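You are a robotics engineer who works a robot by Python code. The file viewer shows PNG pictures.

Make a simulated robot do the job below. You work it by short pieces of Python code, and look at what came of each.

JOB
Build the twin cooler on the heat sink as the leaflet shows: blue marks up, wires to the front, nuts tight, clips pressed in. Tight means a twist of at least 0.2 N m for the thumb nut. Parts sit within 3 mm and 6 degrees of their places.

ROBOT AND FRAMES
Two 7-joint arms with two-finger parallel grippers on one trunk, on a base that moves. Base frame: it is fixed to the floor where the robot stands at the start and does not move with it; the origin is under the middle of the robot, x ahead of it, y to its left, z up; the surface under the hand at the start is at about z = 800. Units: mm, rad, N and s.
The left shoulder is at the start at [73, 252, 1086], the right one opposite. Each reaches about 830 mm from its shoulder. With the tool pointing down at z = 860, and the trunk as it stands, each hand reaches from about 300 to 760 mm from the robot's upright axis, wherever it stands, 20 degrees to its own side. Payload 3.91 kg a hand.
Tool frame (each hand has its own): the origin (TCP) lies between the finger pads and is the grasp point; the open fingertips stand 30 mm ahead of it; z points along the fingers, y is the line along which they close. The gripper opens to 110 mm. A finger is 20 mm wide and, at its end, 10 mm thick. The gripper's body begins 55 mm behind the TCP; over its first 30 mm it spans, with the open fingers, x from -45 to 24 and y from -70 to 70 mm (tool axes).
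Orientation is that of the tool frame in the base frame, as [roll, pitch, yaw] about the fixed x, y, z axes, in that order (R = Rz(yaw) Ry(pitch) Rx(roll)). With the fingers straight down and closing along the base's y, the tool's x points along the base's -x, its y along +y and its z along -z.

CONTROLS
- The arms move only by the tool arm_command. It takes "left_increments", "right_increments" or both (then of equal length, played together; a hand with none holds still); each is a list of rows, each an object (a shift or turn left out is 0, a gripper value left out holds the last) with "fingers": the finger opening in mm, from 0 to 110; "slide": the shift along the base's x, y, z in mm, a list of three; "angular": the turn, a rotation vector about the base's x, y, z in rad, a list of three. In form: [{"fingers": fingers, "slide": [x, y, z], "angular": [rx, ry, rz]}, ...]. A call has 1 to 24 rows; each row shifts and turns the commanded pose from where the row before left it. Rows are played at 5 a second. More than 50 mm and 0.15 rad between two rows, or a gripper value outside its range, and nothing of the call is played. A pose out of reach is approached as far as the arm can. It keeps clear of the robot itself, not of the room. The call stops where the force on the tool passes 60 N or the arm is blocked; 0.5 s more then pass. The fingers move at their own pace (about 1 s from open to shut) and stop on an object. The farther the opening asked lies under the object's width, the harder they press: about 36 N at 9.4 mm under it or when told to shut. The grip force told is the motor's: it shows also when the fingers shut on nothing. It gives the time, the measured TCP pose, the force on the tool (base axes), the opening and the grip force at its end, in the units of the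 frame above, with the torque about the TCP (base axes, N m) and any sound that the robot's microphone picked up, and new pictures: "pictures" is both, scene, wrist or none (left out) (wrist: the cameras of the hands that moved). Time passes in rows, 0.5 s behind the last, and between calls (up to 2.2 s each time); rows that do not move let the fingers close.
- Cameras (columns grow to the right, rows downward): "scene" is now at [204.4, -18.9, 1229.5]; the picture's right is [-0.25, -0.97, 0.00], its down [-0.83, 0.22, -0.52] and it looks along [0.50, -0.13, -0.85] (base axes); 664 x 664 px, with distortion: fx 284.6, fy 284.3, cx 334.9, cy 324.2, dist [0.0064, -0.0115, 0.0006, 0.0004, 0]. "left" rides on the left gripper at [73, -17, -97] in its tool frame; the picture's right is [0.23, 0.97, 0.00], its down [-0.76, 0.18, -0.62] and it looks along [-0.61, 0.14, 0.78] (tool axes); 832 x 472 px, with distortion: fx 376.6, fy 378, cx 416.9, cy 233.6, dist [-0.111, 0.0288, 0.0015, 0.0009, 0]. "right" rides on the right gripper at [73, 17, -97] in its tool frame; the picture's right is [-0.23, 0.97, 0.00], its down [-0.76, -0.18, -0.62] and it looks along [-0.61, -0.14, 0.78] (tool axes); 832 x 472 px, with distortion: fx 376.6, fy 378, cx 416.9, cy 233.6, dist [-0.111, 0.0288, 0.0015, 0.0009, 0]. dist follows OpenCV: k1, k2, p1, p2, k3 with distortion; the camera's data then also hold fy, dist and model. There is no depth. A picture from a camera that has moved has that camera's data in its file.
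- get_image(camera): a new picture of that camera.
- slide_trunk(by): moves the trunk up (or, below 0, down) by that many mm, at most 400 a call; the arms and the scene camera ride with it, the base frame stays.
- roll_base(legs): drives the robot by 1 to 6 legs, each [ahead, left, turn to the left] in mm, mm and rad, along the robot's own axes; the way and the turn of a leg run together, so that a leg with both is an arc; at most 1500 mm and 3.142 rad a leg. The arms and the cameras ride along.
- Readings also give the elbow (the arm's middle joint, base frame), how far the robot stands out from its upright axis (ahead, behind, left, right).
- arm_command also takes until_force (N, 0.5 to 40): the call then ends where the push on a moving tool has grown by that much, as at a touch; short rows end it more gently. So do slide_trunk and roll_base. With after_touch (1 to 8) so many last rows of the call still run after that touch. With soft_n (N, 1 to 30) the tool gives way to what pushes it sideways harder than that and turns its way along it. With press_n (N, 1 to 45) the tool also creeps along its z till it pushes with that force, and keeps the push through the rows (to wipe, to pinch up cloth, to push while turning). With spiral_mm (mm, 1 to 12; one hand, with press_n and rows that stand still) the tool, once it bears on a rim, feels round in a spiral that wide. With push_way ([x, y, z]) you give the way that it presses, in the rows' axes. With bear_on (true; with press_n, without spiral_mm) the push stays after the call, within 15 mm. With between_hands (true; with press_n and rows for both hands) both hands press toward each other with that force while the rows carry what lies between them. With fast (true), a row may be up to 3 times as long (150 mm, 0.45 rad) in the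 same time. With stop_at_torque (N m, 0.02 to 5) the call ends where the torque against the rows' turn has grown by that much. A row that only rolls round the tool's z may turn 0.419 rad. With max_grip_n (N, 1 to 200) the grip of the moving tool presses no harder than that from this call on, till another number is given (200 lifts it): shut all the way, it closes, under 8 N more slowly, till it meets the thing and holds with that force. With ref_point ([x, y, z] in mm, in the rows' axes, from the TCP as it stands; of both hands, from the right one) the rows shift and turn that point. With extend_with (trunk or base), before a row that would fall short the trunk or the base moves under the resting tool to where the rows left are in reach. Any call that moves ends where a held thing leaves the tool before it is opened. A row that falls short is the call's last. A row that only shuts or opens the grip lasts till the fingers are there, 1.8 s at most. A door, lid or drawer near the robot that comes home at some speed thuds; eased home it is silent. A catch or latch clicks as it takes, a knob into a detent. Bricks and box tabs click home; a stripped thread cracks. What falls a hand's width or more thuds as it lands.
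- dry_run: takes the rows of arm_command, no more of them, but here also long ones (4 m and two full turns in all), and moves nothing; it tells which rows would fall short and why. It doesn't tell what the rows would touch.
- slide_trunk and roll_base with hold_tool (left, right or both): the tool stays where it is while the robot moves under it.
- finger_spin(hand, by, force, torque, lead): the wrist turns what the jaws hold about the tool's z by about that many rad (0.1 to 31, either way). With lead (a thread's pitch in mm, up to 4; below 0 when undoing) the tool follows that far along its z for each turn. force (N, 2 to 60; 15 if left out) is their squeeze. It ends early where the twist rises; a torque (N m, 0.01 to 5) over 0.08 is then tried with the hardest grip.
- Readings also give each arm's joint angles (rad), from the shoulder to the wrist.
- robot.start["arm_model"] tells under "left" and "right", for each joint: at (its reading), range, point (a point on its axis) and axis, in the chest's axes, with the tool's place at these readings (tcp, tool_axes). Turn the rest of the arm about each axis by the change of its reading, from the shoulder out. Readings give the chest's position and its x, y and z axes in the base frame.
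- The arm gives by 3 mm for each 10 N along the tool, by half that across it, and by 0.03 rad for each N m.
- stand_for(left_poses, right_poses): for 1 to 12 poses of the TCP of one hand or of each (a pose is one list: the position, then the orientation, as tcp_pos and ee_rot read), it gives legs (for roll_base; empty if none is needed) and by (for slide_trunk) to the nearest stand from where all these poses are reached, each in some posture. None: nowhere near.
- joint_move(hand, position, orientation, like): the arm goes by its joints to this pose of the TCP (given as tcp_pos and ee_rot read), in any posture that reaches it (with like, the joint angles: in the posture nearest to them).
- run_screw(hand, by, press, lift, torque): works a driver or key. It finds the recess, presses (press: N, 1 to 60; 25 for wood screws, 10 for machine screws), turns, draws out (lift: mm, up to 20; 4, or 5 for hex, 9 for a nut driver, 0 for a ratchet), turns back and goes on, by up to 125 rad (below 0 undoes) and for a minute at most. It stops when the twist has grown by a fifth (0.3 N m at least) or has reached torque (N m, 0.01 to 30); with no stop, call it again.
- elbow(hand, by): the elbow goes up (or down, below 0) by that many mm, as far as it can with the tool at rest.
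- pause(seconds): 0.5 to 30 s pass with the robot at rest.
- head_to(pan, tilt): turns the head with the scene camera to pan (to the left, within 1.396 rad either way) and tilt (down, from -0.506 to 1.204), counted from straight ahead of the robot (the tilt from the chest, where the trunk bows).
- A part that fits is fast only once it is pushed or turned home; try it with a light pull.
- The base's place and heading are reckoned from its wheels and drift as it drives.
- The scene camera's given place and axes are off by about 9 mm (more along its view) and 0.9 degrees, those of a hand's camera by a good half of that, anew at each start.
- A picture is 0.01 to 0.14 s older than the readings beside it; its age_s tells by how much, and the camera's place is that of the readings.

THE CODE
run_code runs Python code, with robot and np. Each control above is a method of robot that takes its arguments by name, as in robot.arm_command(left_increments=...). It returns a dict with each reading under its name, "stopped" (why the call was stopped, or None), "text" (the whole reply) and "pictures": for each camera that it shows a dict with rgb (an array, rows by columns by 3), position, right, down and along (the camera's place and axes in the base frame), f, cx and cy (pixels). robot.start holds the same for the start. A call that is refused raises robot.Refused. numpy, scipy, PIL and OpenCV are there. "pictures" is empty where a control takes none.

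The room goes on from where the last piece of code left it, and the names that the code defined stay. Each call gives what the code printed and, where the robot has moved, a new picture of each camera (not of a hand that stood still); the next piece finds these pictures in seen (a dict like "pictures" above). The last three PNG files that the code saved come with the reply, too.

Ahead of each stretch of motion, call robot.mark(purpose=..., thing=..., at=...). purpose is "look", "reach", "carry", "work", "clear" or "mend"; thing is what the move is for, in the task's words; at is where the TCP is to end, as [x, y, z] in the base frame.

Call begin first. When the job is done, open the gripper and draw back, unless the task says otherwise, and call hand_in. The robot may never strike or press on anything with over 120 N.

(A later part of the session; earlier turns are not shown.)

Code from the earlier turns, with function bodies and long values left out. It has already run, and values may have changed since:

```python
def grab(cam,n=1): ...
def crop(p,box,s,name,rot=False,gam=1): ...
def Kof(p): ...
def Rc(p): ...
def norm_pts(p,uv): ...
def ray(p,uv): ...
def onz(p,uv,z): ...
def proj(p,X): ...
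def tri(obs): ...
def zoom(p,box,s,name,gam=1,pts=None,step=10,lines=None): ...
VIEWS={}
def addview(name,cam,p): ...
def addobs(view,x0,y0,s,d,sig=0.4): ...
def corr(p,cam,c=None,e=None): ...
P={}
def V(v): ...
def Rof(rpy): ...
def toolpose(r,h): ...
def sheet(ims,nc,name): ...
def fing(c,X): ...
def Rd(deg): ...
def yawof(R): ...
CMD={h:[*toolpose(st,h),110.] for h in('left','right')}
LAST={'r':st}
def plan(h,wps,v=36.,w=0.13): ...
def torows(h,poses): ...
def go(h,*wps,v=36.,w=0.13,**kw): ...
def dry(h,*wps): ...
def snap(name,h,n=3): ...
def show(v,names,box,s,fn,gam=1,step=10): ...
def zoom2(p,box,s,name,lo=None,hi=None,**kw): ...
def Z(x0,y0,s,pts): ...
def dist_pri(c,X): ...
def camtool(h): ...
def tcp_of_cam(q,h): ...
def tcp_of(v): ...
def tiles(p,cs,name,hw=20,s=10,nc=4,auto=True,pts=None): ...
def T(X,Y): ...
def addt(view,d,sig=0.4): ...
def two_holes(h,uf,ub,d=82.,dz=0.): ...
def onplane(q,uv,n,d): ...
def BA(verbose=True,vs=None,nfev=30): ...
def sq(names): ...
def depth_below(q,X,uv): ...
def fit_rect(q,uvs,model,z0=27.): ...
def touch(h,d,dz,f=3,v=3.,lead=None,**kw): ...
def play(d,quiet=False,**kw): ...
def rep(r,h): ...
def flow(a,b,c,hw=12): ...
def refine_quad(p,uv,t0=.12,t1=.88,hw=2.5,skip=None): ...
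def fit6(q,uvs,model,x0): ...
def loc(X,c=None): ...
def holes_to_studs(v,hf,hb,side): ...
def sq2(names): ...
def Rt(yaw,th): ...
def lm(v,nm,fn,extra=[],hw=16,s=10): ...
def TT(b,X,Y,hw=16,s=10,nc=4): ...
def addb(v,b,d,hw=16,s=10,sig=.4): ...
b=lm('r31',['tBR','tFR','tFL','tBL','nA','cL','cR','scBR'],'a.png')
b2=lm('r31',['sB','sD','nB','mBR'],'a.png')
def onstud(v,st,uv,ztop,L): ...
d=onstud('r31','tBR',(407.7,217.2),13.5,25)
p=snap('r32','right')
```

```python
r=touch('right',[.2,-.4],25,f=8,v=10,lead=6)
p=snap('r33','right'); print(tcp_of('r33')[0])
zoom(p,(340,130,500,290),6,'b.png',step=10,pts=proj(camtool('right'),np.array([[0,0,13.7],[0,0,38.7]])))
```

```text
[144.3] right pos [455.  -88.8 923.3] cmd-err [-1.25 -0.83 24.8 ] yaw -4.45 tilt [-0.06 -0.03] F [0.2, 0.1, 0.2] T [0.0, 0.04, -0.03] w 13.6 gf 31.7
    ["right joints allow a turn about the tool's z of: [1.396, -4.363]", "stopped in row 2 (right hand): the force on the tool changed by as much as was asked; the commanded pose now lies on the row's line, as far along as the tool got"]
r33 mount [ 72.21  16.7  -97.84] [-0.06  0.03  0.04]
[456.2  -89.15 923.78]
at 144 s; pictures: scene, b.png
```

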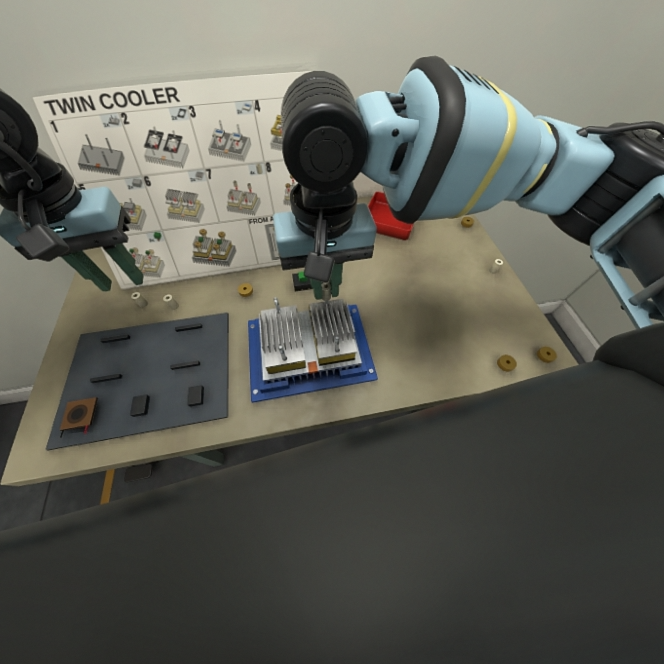

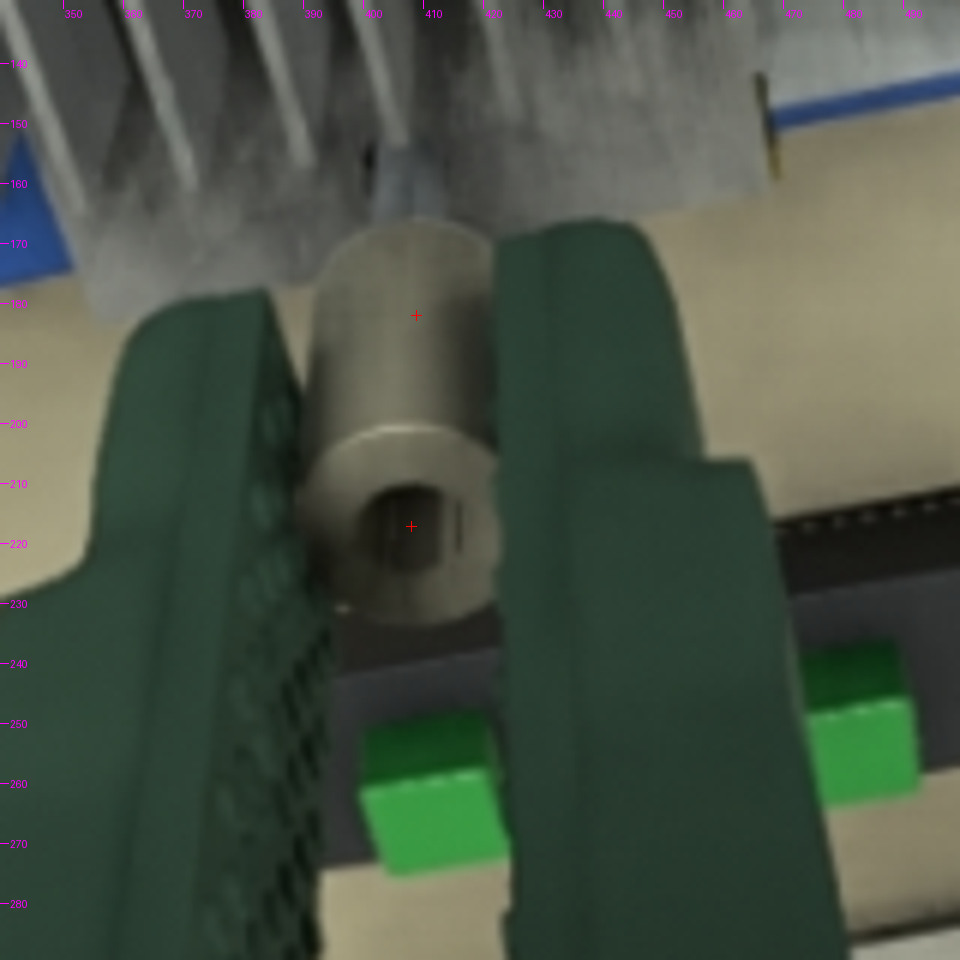

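```python
b=lm('r33',['tBL','nA','cL','cR','sD','mBR','nB'],'a.png')
print(proj(camtool('right'),np.array([[0,0,z] for z in (45,50,55,60)])))
zoom(VIEWS['r29'][1],(680,0,832,70),8,'b.png')
```

```text
[[409.09 174.6 ]
 [409.23 168.95]
 [409.36 163.56]
 [409.48 158.42]]
at 144 s; pictures: a.png, b.png
```

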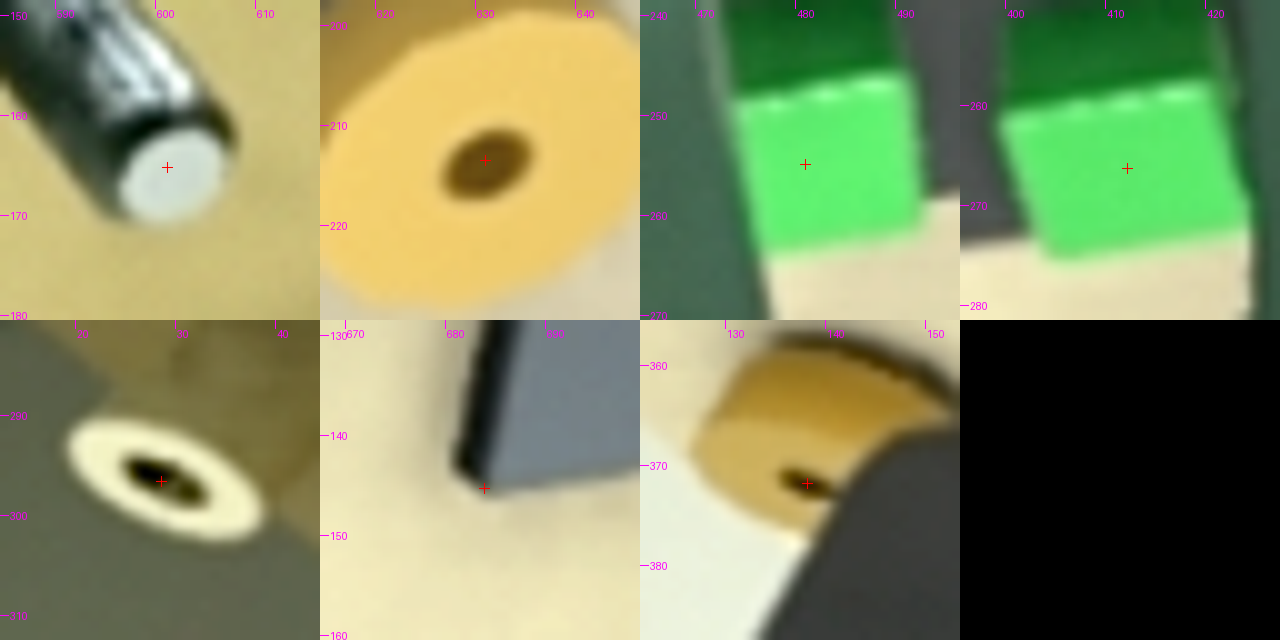

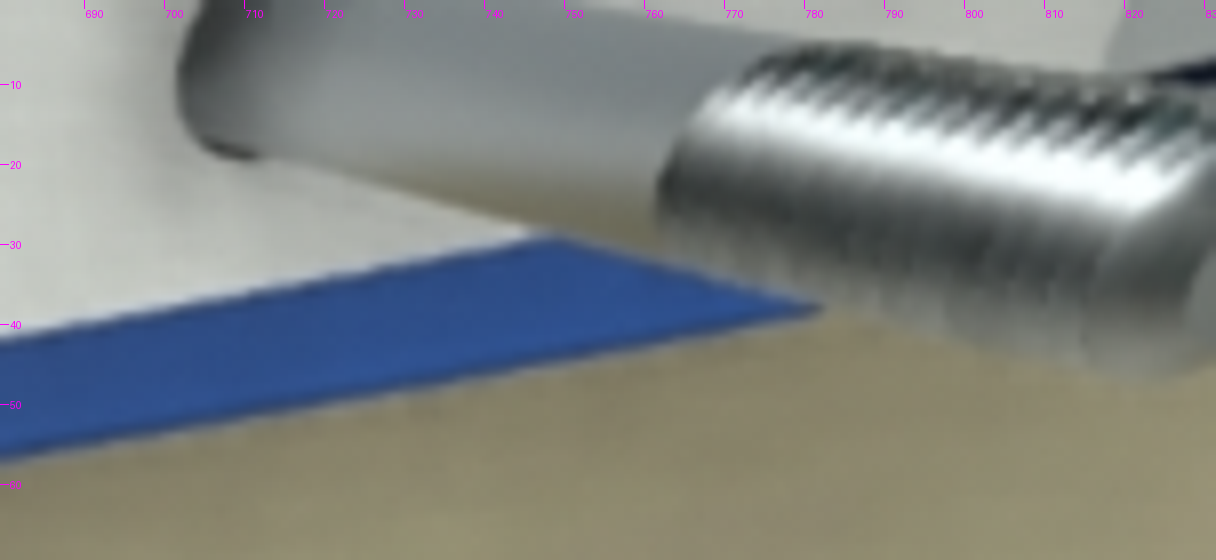

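```python
addb('r33',b,{'tBL':(174,176),'nA':(487,165),'cR':(1128,172),'sD':(166,482),'mBR':(489,495)})
BA(False); d=onstud('r33','tBR',(407.7,217.2),13.5,25)
print(CMD['right'][0])
```

```text
cost 227.8 rms 0.32 big: [('l0', 'sC', array([-0.6, -1.3])), ('l1', 'cR', array([-1.3, -0.5])), ('l12', 'tFL', array([0.7, 1.3])), ('r4', 'sC', array([1.4, 0.4])), ('r8', 'B1b', array([1.3, 0. ])), ('r8', 'B1c', array([-1.3,  0.9])), ('r10', 'sB', array([0.3, 1.9])), ('r10', 'mBR', array([-1.5,  0.1])), ('r16', 'nB', array([-1.3,  0.8]))] GP [ 0.85  9.8  29.5 ] [0.14 0.08 0.53] fing rms 0.54
left mount [ 71.11 -11.8  -97.55] [ 0.29 -0.31  0.22] sd [0.15 0.32 0.34]
right mount [ 81.57  21.33 -99.3 ] [-0.5   0.42 -0.15] sd [0.16 0.34 0.38]
tcp [455.9  -89.27 923.67] yaw -4.47 tilt [-0.09  0.  ] cmd [456.25 -87.97 923.3 ] top in tool [ 0.22 -0.1  13.5 ] d [-0.14 -0.6  14.62]
[456.25 -87.97 923.3 ]
at 144 s; pictures: none, as the robot has not moved
```

```python
c=CMD['right'][0].copy(); xy=c[:2]+[-.1,-.65]
ps=[(np.r_[xy,c[2]+1.8],CMD['right'][1],4)]+[(np.r_[xy,z],CMD['right'][1],4) for z in np.linspace(c[2]-3,c[2]-25,4)]
r=play({'right':ps},until_force=8)
if r['stopped']: CMD['right'][0][:2]=xy; CMD['right'][1]=LAST['R']
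p=snap('r34','right'); print(tcp_of('r34')[0])
zoom(p,(340,130,500,290),6,'b.png',step=10,pts=proj(camtool('right'),np.array([[0,0,13.7],[0,0,38.7]])))
```

```text
[145.6] right pos [455.1 -88.8 923.5] cmd-err [-1.05 -0.18 25.2 ] yaw -4.45 tilt [-0.06 -0.03] F [-0.7, 0.0, 0.0] T [0.04, 0.0, -0.01] w 13.6 gf 32.0
    ["right joints allow a turn about the tool's z of: [1.396, -4.363]", "stopped in row 3 (right hand): the force on the tool changed by as much as was asked; the commanded pose now lies on the row's line, as far along as the tool got"]
r34 mount [ 72.11  16.71 -97.84] [-0.06  0.05  0.04]
[456.36 -89.14 923.95]
at 146 s; pictures: scene, b.png
```

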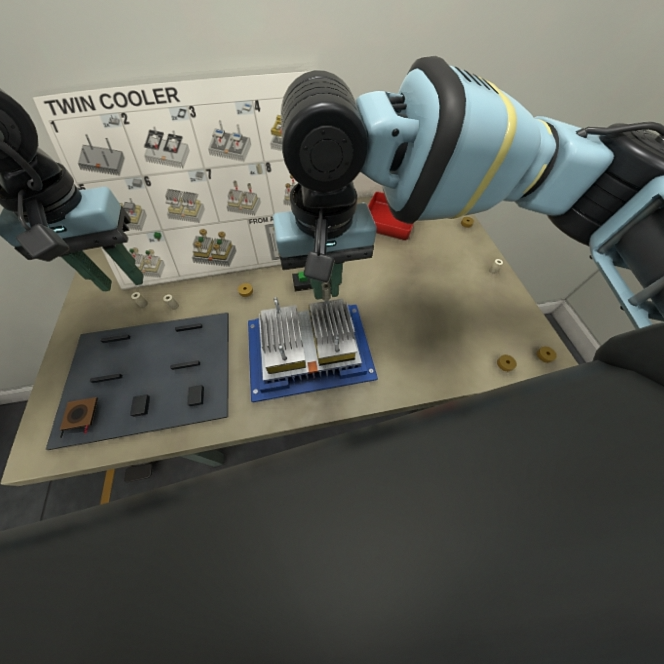

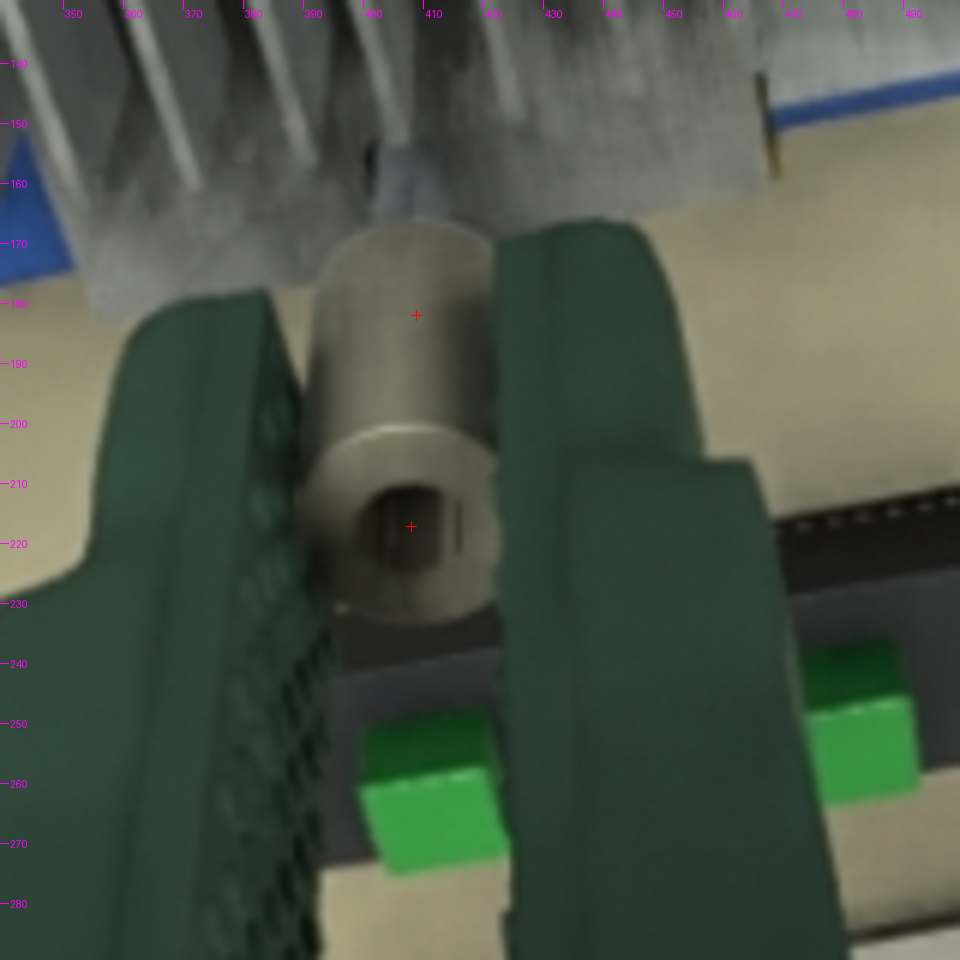

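```python
robot.mark(purpose='work',thing='first spacer',at=[455.5,-90,902])
def spiral(h,mm=2,f=8,n=2):
    r=robot.arm_command(**{h+'_increments':[{'slide':[0,0,0]}]*n},press_n=f,spiral_mm=mm); LAST['r']=r; rep(r,h)
    t,R=toolpose(r,h); CMD[h][0]=t; CMD[h][1]=R; return r
r=spiral('right')
p=snap('r35','right'); print(tcp_of('r35')[0])
zoom(p,(340,130,500,290),6,'b.png',step=10,pts=proj(camtool('right'),np.array([[0,0,13.7],[0,0,38.7]])))
```

```text
[152.6] right pos [454.6 -91.3 904.4] cmd-err [ -1.55  -2.68 -19.1 ] yaw -4.50 tilt [0.62 0.62] F [2.7, 2.8, -0.2] T [0.07, -0.03, 0.01] w 13.6 gf 31.7
    ["right joints allow a turn about the tool's z of: [1.571, -4.363]", 'the right tool went since the first touch: [-1.6, -2.0, 0.3]', 'stopped in row 2 (right hand): it sank and bears again, or is held from two sides; the commanded pose is now the measured one']
r35 mount [ 72.85  17.48 -96.84] [-0.12  0.13 -0.03]
[455.11 -90.6  903.75]
at 153 s; pictures: scene, right, b.png
```

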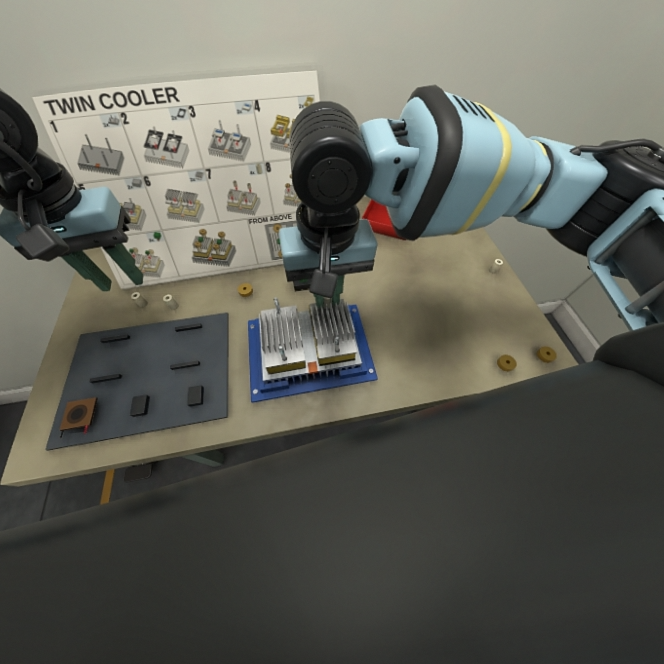

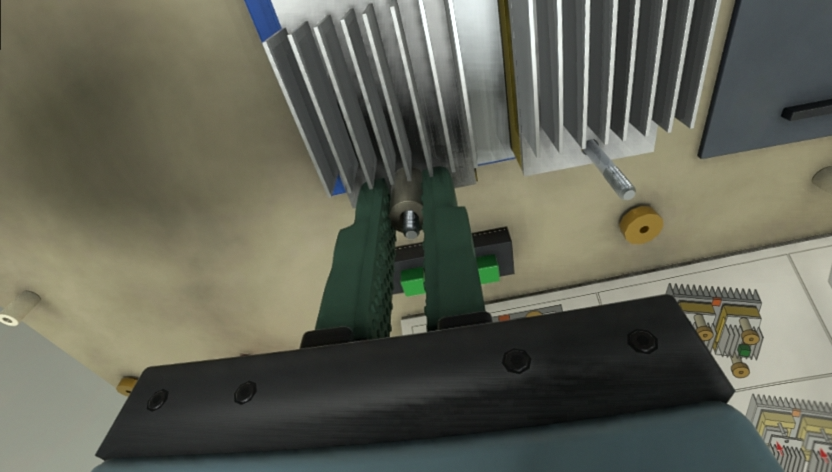

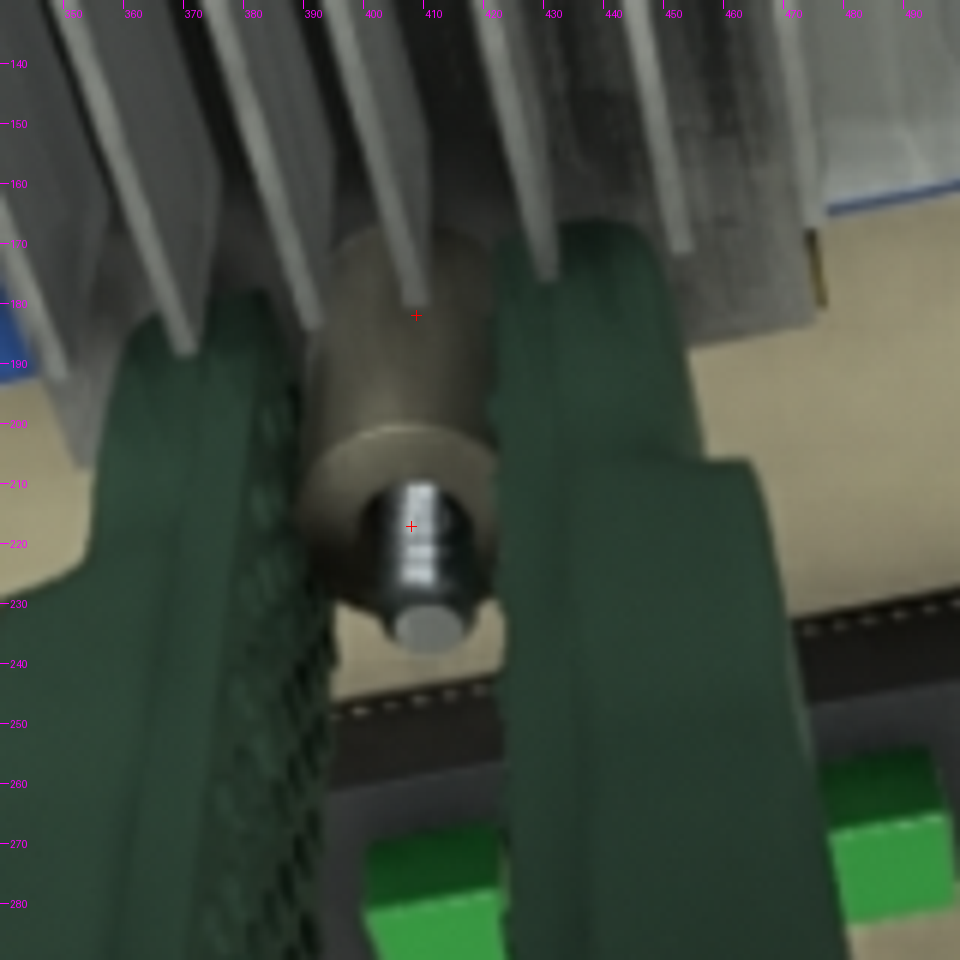

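```python
robot.mark(purpose='clear',thing='first spacer',at=[455,-91,945])
r=go('right',(None,None,26),quiet=True)
c=CMD['right'][0].copy()
sD=P['sD']
robot.mark(purpose='reach',thing='second spacer',at=[float(sD[0]),float(sD[1]),839])
r=go('right',([c[0],c[1],942],),([465,-160,950],Rd(-8),32),([sD[0],sD[1]+25,915],Rd(-25)),([sD[0],sD[1],897],Rd(-25)),([sD[0],sD[1],873],),v=36)
p=snap('r36','right')
show('r36',['sD','nB'],(200,0,832,400),2,'b.png',step=20)
s=snap('s3','scene'); zoom(s,(240,270,400,410),7,'a.png')
```

```text
[156.4] right pos [ 495.4 -455.7  872.2] cmd-err [ 0.4  -2.63 -0.8 ] yaw -24.73 tilt [-0.37 -0.25] F [-0.3, 0.0, -0.6] T [0.01, -0.02, 0.02] w 32.6 gf 0.0
    ["right joints allow a turn about the tool's z of: [2.094, -3.84]"]
r36 mount [ 73.82  17.29 -96.92] [-0.1   0.03  0.08]
at 156 s; pictures: scene, right, b.png, a.png
```

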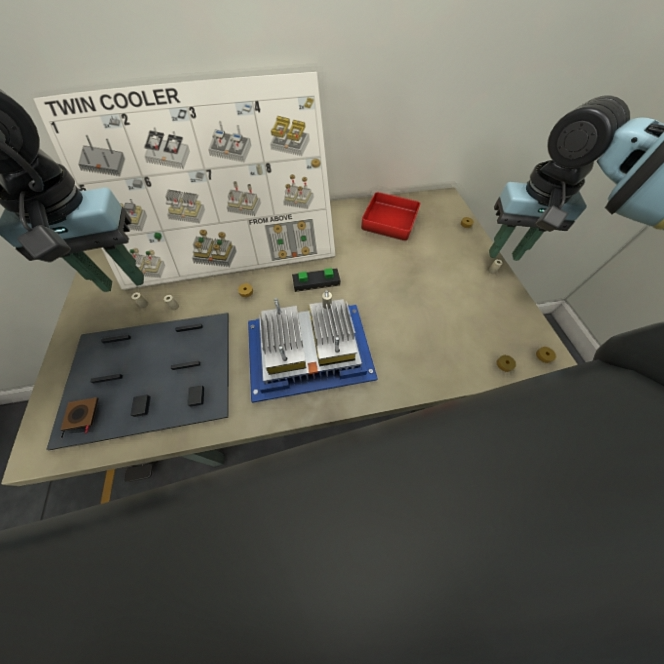

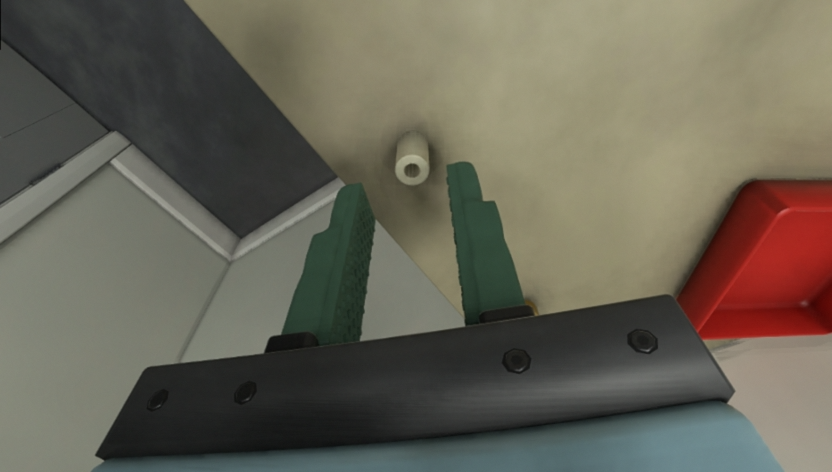

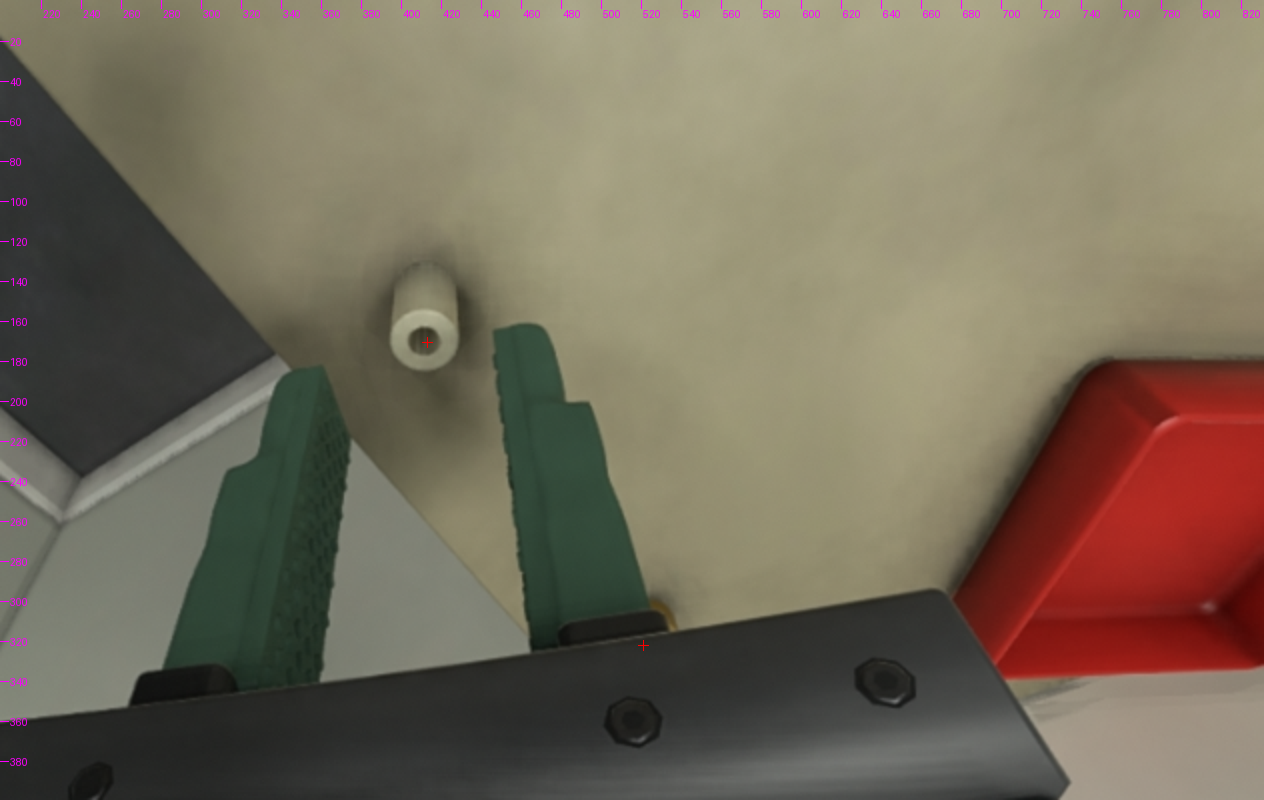

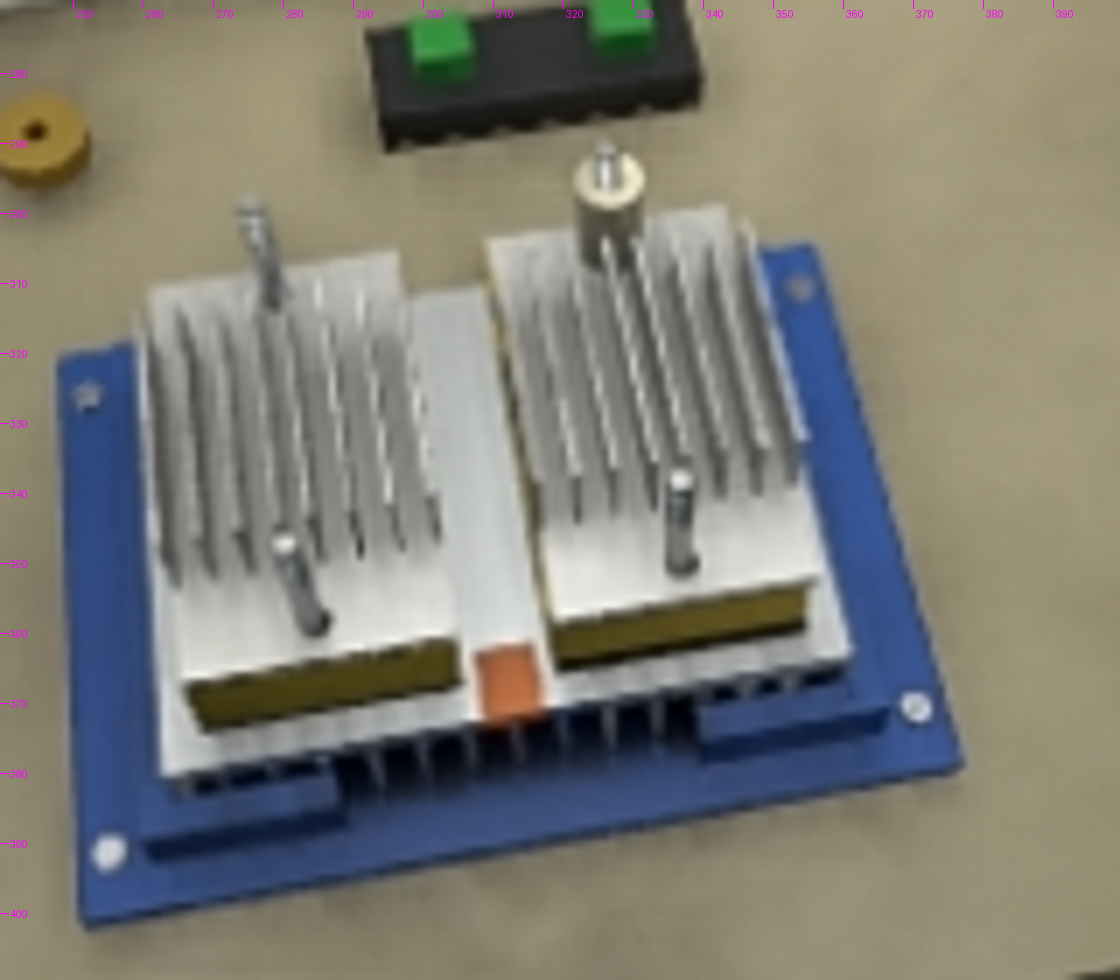

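```python
addobs('r36',200,0,2,{'sD':(424,341)}); BA(['sD'])
def pickoff(v,X,ztcp):
    h=VIEWS[v][0]; t,R=tcp_of(v); tgt=CMD[h][0]+np.array([X[0],X[1],ztcp])-t; print('tcp',t,'yaw %.2f'%yawof(R),'cmd',CMD[h][0],'->',tgt); return tgt
tgt=pickoff('r36',P['sD'],839.3)
r=go('right',(tgt,None,28),v=18)
r=go('right',(None,None,4))
p=snap('r37','right')
zoom(p,(340,130,500,290),6,'a.png',step=10,pts=proj(camtool('right'),np.array([[0,0,13.7],[0,0,38.7]])))
```

```text
cost 228.2 rms 0.32 big: [('l0', 'sC', array([-0.6, -1.3])), ('l1', 'cR', array([-1.3, -0.5])), ('l12', 'tFL', array([0.7, 1.3])), ('r4', 'sC', array([1.4, 0.4])), ('r8', 'B1b', array([1.3, 0. ])), ('r8', 'B1c', array([-1.3,  0.9])), ('r10', 'sB', array([0.3, 1.9])), ('r10', 'mBR', array([-1.5,  0.1])), ('r16', 'nB', array([-1.3,  0.8]))] GP [ 0.85  9.8  29.49] [0.14 0.08 0.53] fing rms 0.55
left mount [ 71.11 -11.79 -97.56] [ 0.3  -0.32  0.23] sd [0.15 0.32 0.34]
right mount [ 81.56  21.36 -99.32] [-0.49  0.41 -0.14] sd [0.16 0.34 0.38]
sD [ 494.93 -453.16  825.6 ] [0.4  0.52 0.47]
tcp [ 495.77 -454.86  871.88] yaw -24.80 cmd [ 495.   -453.07  873.  ] -> [ 494.16 -451.38  840.42]
[157.4] right pos [ 491.8 -453.   839.9] cmd-err [-2.36 -1.62 -0.52] yaw -24.73 tilt [-0.37 -0.25] F [0.1, 0.9, 0.3] T [-0.01, 0.01, 0.01] w 28.7 gf 0.0
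    ["right joints allow a turn about the tool's z of: [2.094, -3.84]"]
[158.2] right pos [ 491.8 -453.1  839.9] cmd-err [-2.36 -1.72 -0.52] yaw -24.79 tilt [-0.37 -0.25] F [-0.4, -0.2, -0.3] T [-0.01, -0.02, 0.01] w 13.7 gf 36.4
    ["right joints allow a turn about the tool's z of: [2.094, -3.84]"]
r37 mount [ 72.87  16.78 -97.62] [-0.03 -0.04  0.11]
at 158 s; pictures: scene, right, a.png
```

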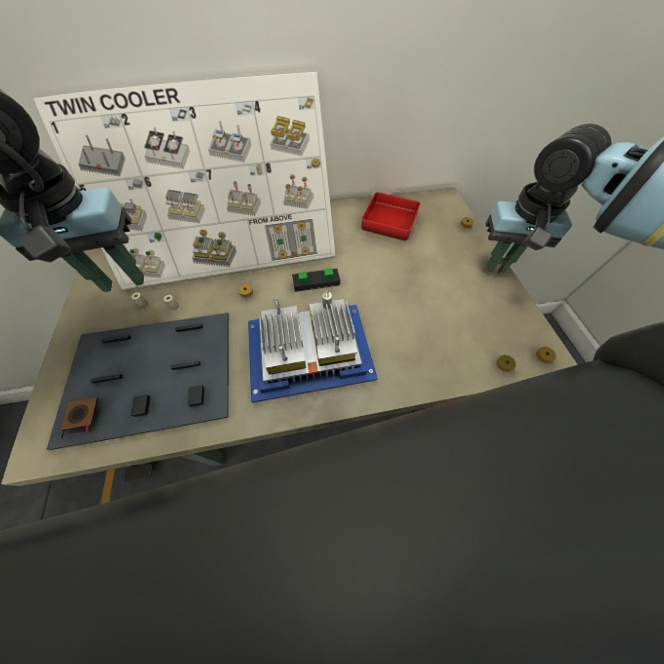

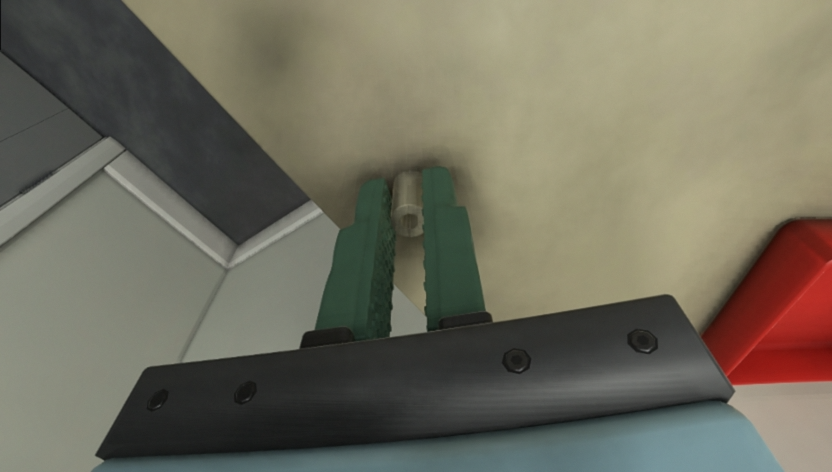

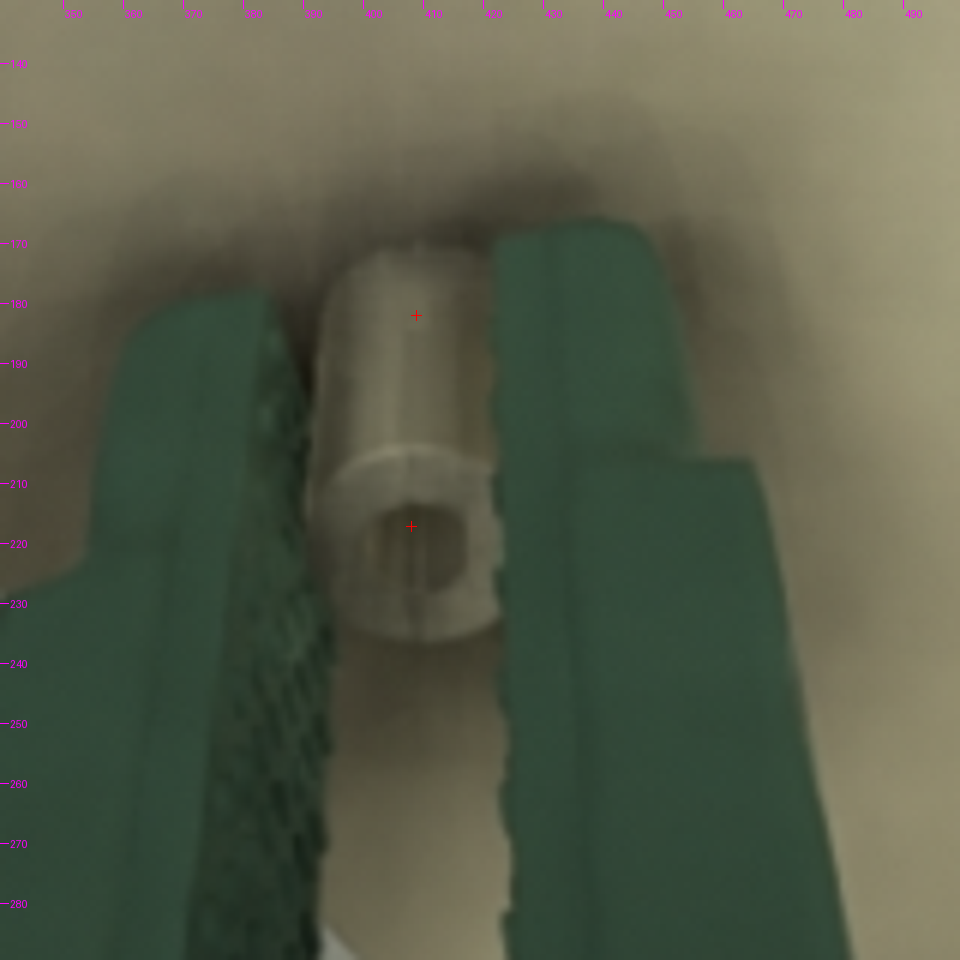

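```python
a=onz(camtool('right'),(408.8,221.0),13.7); print(a)
st=P['tFR']; R=Rd(-4.8); xy=(st-R@np.array([a[0],a[1],0]))[:2]+[.2,1.0]
robot.mark(purpose='carry',thing='second spacer',at=[float(xy[0]),float(xy[1]),903])
c=CMD['right'][0]
r=go('right',([c[0]-2,c[1]+4,870],),([430,-260,955],Rd(-12)),([xy[0]+3,xy[1]-25,978],R),([*xy,970],),([*xy,950],),v=34)
p=snap('r38','right')
b=lm('r38',['tBR','tFL','tBL','nA','cL','cR','scBR','sB'],'a.png')
zoom(p,(340,130,500,290),6,'b.png',step=10,pts=proj(camtool('right'),np.array([[0,0,13.7],[0,0,38.7]])))
```

```text
[-1.76 -0.15 13.7 ]
[161.7] right pos [371.9 -81.1 949.4] cmd-err [-0.35  0.71 -0.6 ] yaw -4.73 tilt [-0.13 -0.14] F [-0.4, -0.2, -0.5] T [0.0, 0.03, 0.01] w 13.7 gf 36.1
    ["right joints allow a turn about the tool's z of: [1.222, -4.712]"]
r38 mount [ 73.28  15.87 -97.8 ] [-0.16  0.01  0.07]
at 162 s; pictures: scene, right, a.png, b.png
```

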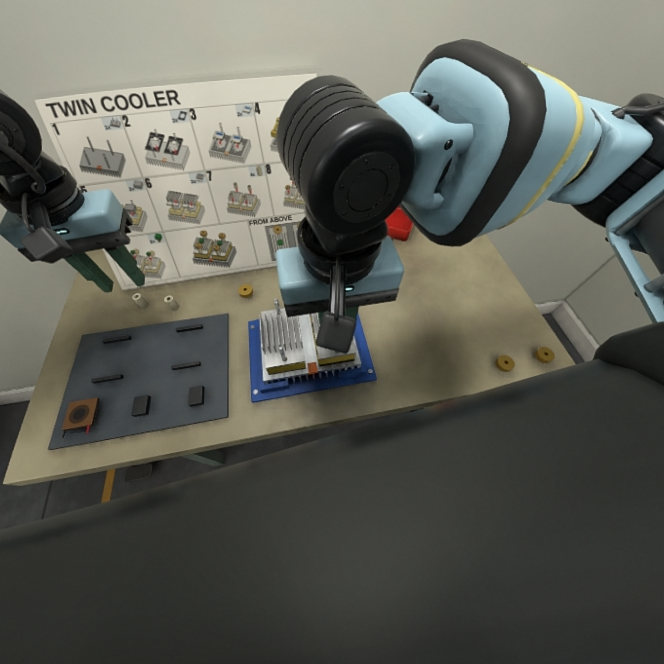

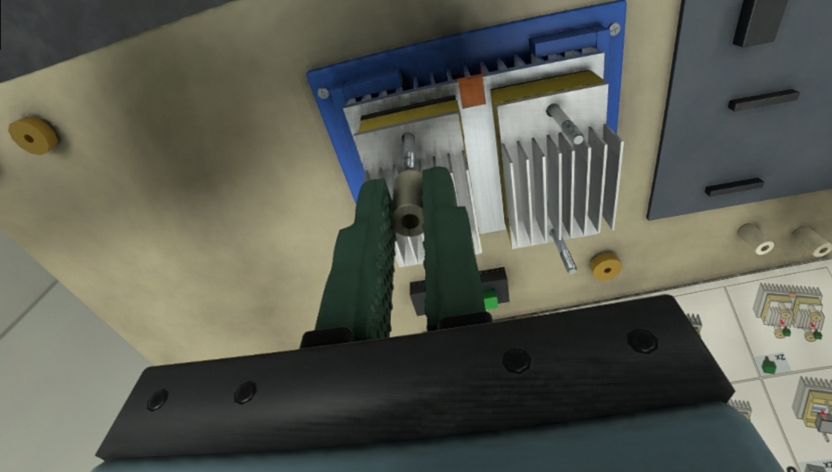

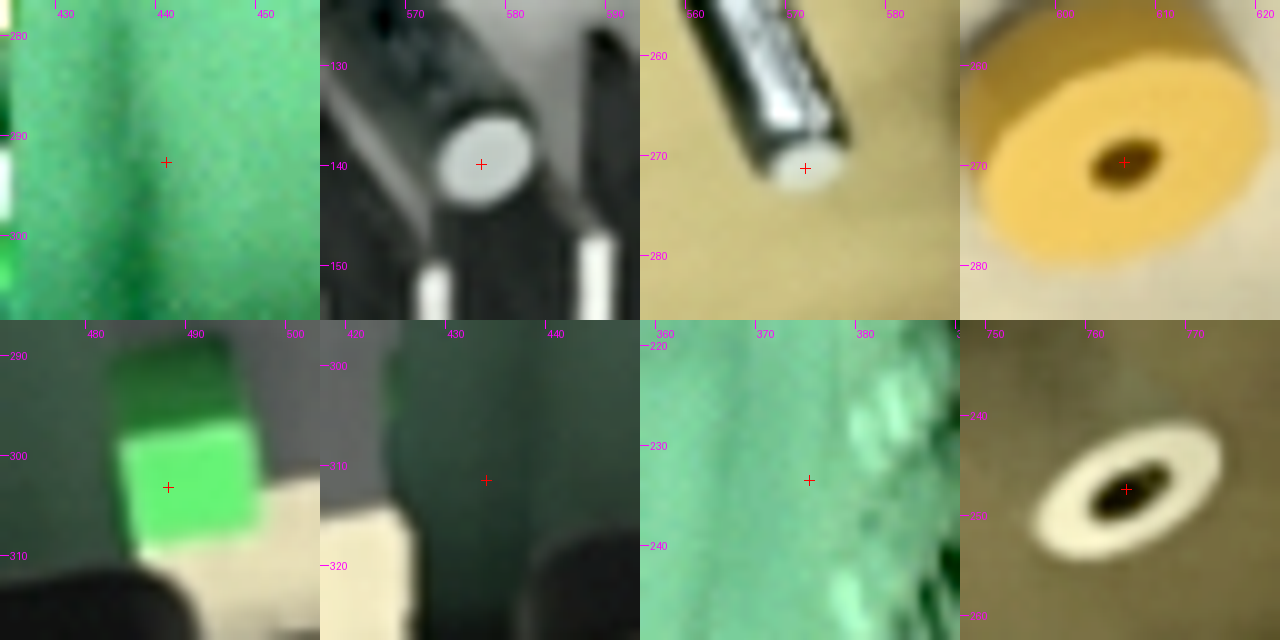

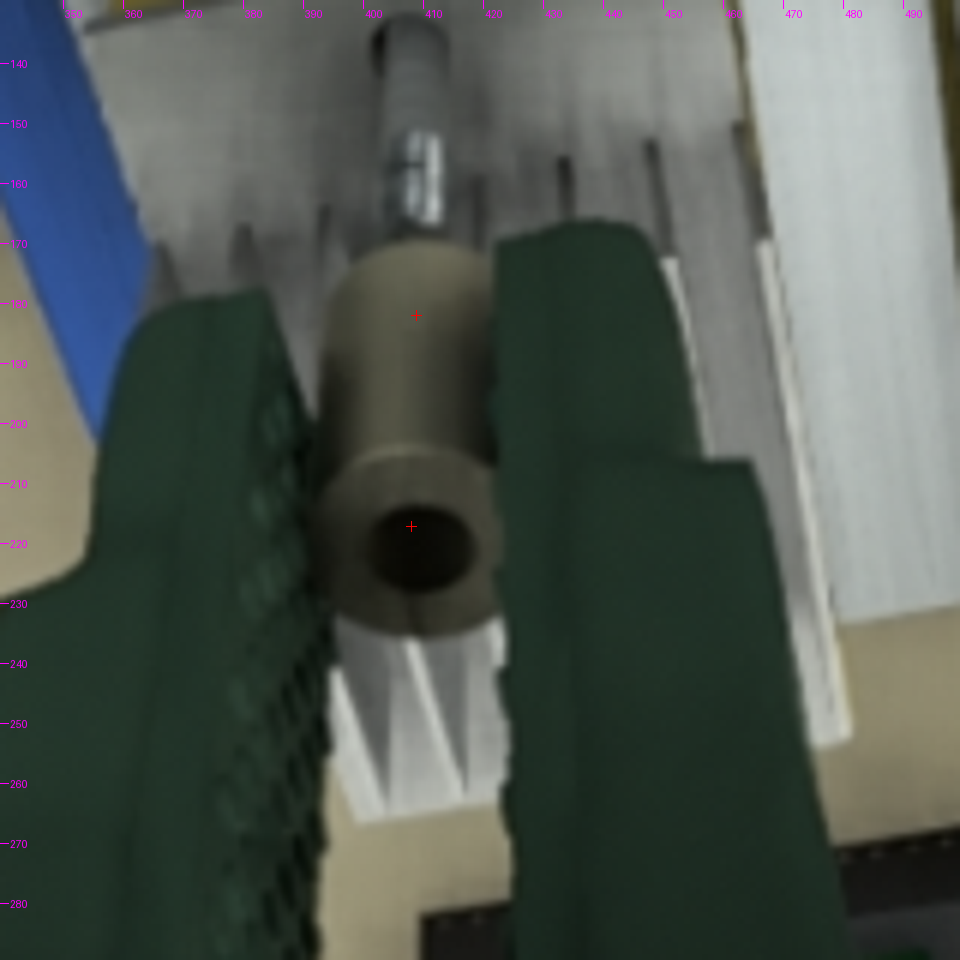

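```python
addb('r38',b,{'tFL':(485,162),'tBL':(806,165),'nA':(1126,164),'sB':(1129,492)})
b2=lm('r38',['scFR','scFL','pFR','nC','pFL','oL','oR','mBR'],'a.png')
```

```text
at 162 s; pictures: a.png
```

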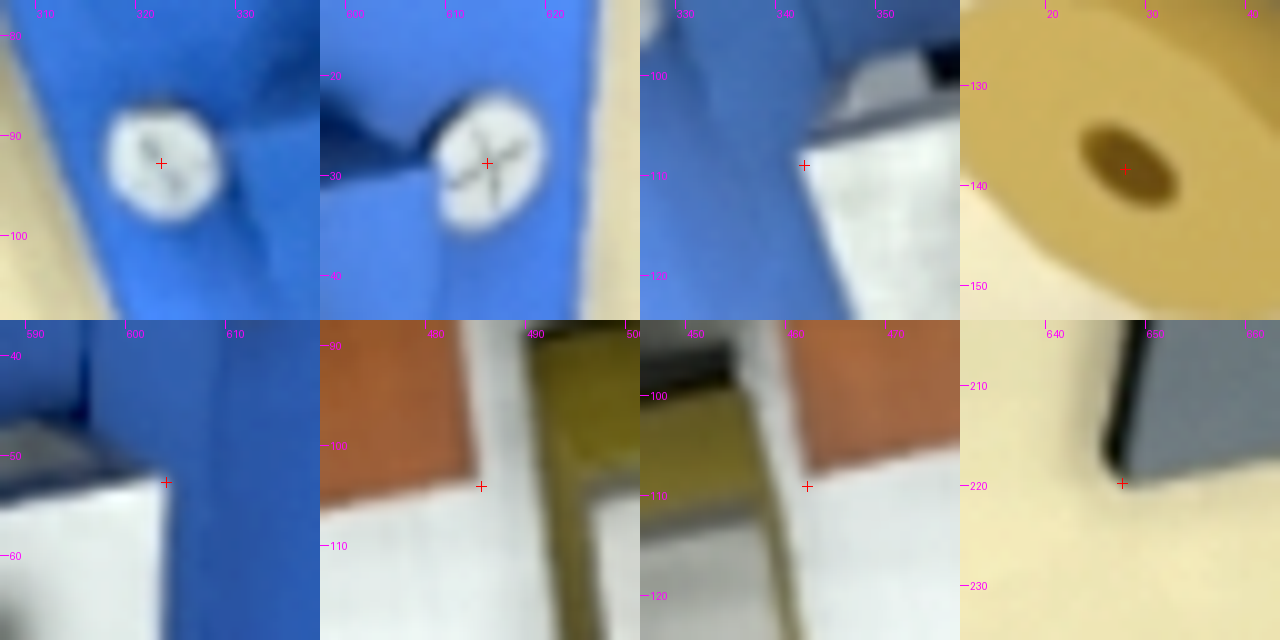

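```python
addb('r38',b2,{'scFR':(164,163),'scFL':(489,164),'pFR':(801,151),'nC':(1130,166),'pFL':(169,476),'oL':(479,479),'oR':(808,476),'mBR':(1122,487)})
BA(['tFR']); d=onstud('r38','tFR',(409.6,220.9),13.7,25)
```

```text
cost 234.9 rms 0.32 big: [('l0', 'sC', array([-0.6, -1.3])), ('l1', 'cR', array([-1.3, -0.5])), ('l12', 'tFL', array([0.7, 1.4])), ('l13', 'tFL', array([-0. ,  1.3])), ('r4', 'sC', array([1.4, 0.4])), ('r8', 'B1b', array([1.4, 0. ])), ('r8', 'B1c', array([-1.3,  0.9])), ('r10', 'sB', array([0.3, 1.9])), ('r10', 'mBR', array([-1.5,  0.1])), ('r16', 'nB', array([-1.3,  0.9]))] GP [ 0.85  9.8  29.46] [0.14 0.08 0.53] fing rms 0.55
left mount [ 71.1  -11.78 -97.58] [ 0.3  -0.32  0.23] sd [0.15 0.31 0.34]
right mount [ 81.53  21.37 -99.35] [-0.48  0.4  -0.14] sd [0.16 0.34 0.38]
tFR [373.78 -83.11 899.83] [0.24 0.19 0.42]
tcp [372.35 -82.08 949.93] yaw -4.78 tilt [-0.17 -0.02] cmd [372.25 -81.81 950.  ] top in tool [-1.8   0.15 13.7 ] d [ -0.27  -1.02 -11.4 ]
at 162 s; pictures: none, as the robot has not moved
```

```python
r=touch('right',[d[0],d[1]-.1],50,f=10,v=10,lead=5)
p=snap('r39','right'); print(tcp_of('r39')[0])
zoom(p,(340,130,500,290),6,'b.png',step=10,pts=proj(camtool('right'),np.array([[0,0,13.7],[0,0,38.7]])))
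```

```text
[163.7] right pos [371.5 -82.3 925.3] cmd-err [-0.47  0.63 25.3 ] yaw -4.73 tilt [-0.13 -0.2 ] F [-0.5, -0.8, 1.5] T [0.01, 0.02, 0.02] w 13.7 gf 36.6
    ["right joints allow a turn about the tool's z of: [1.222, -4.712]", "stopped in row 5 (right hand): the force on the tool changed by as much as was asked; the commanded pose now lies on the row's line, as far along as the tool got"]
r39 mount [ 72.21  16.27 -97.51] [-0.19  0.02  0.06]
[372.68 -82.89 925.43]
at 164 s; pictures: scene, right, b.png
```

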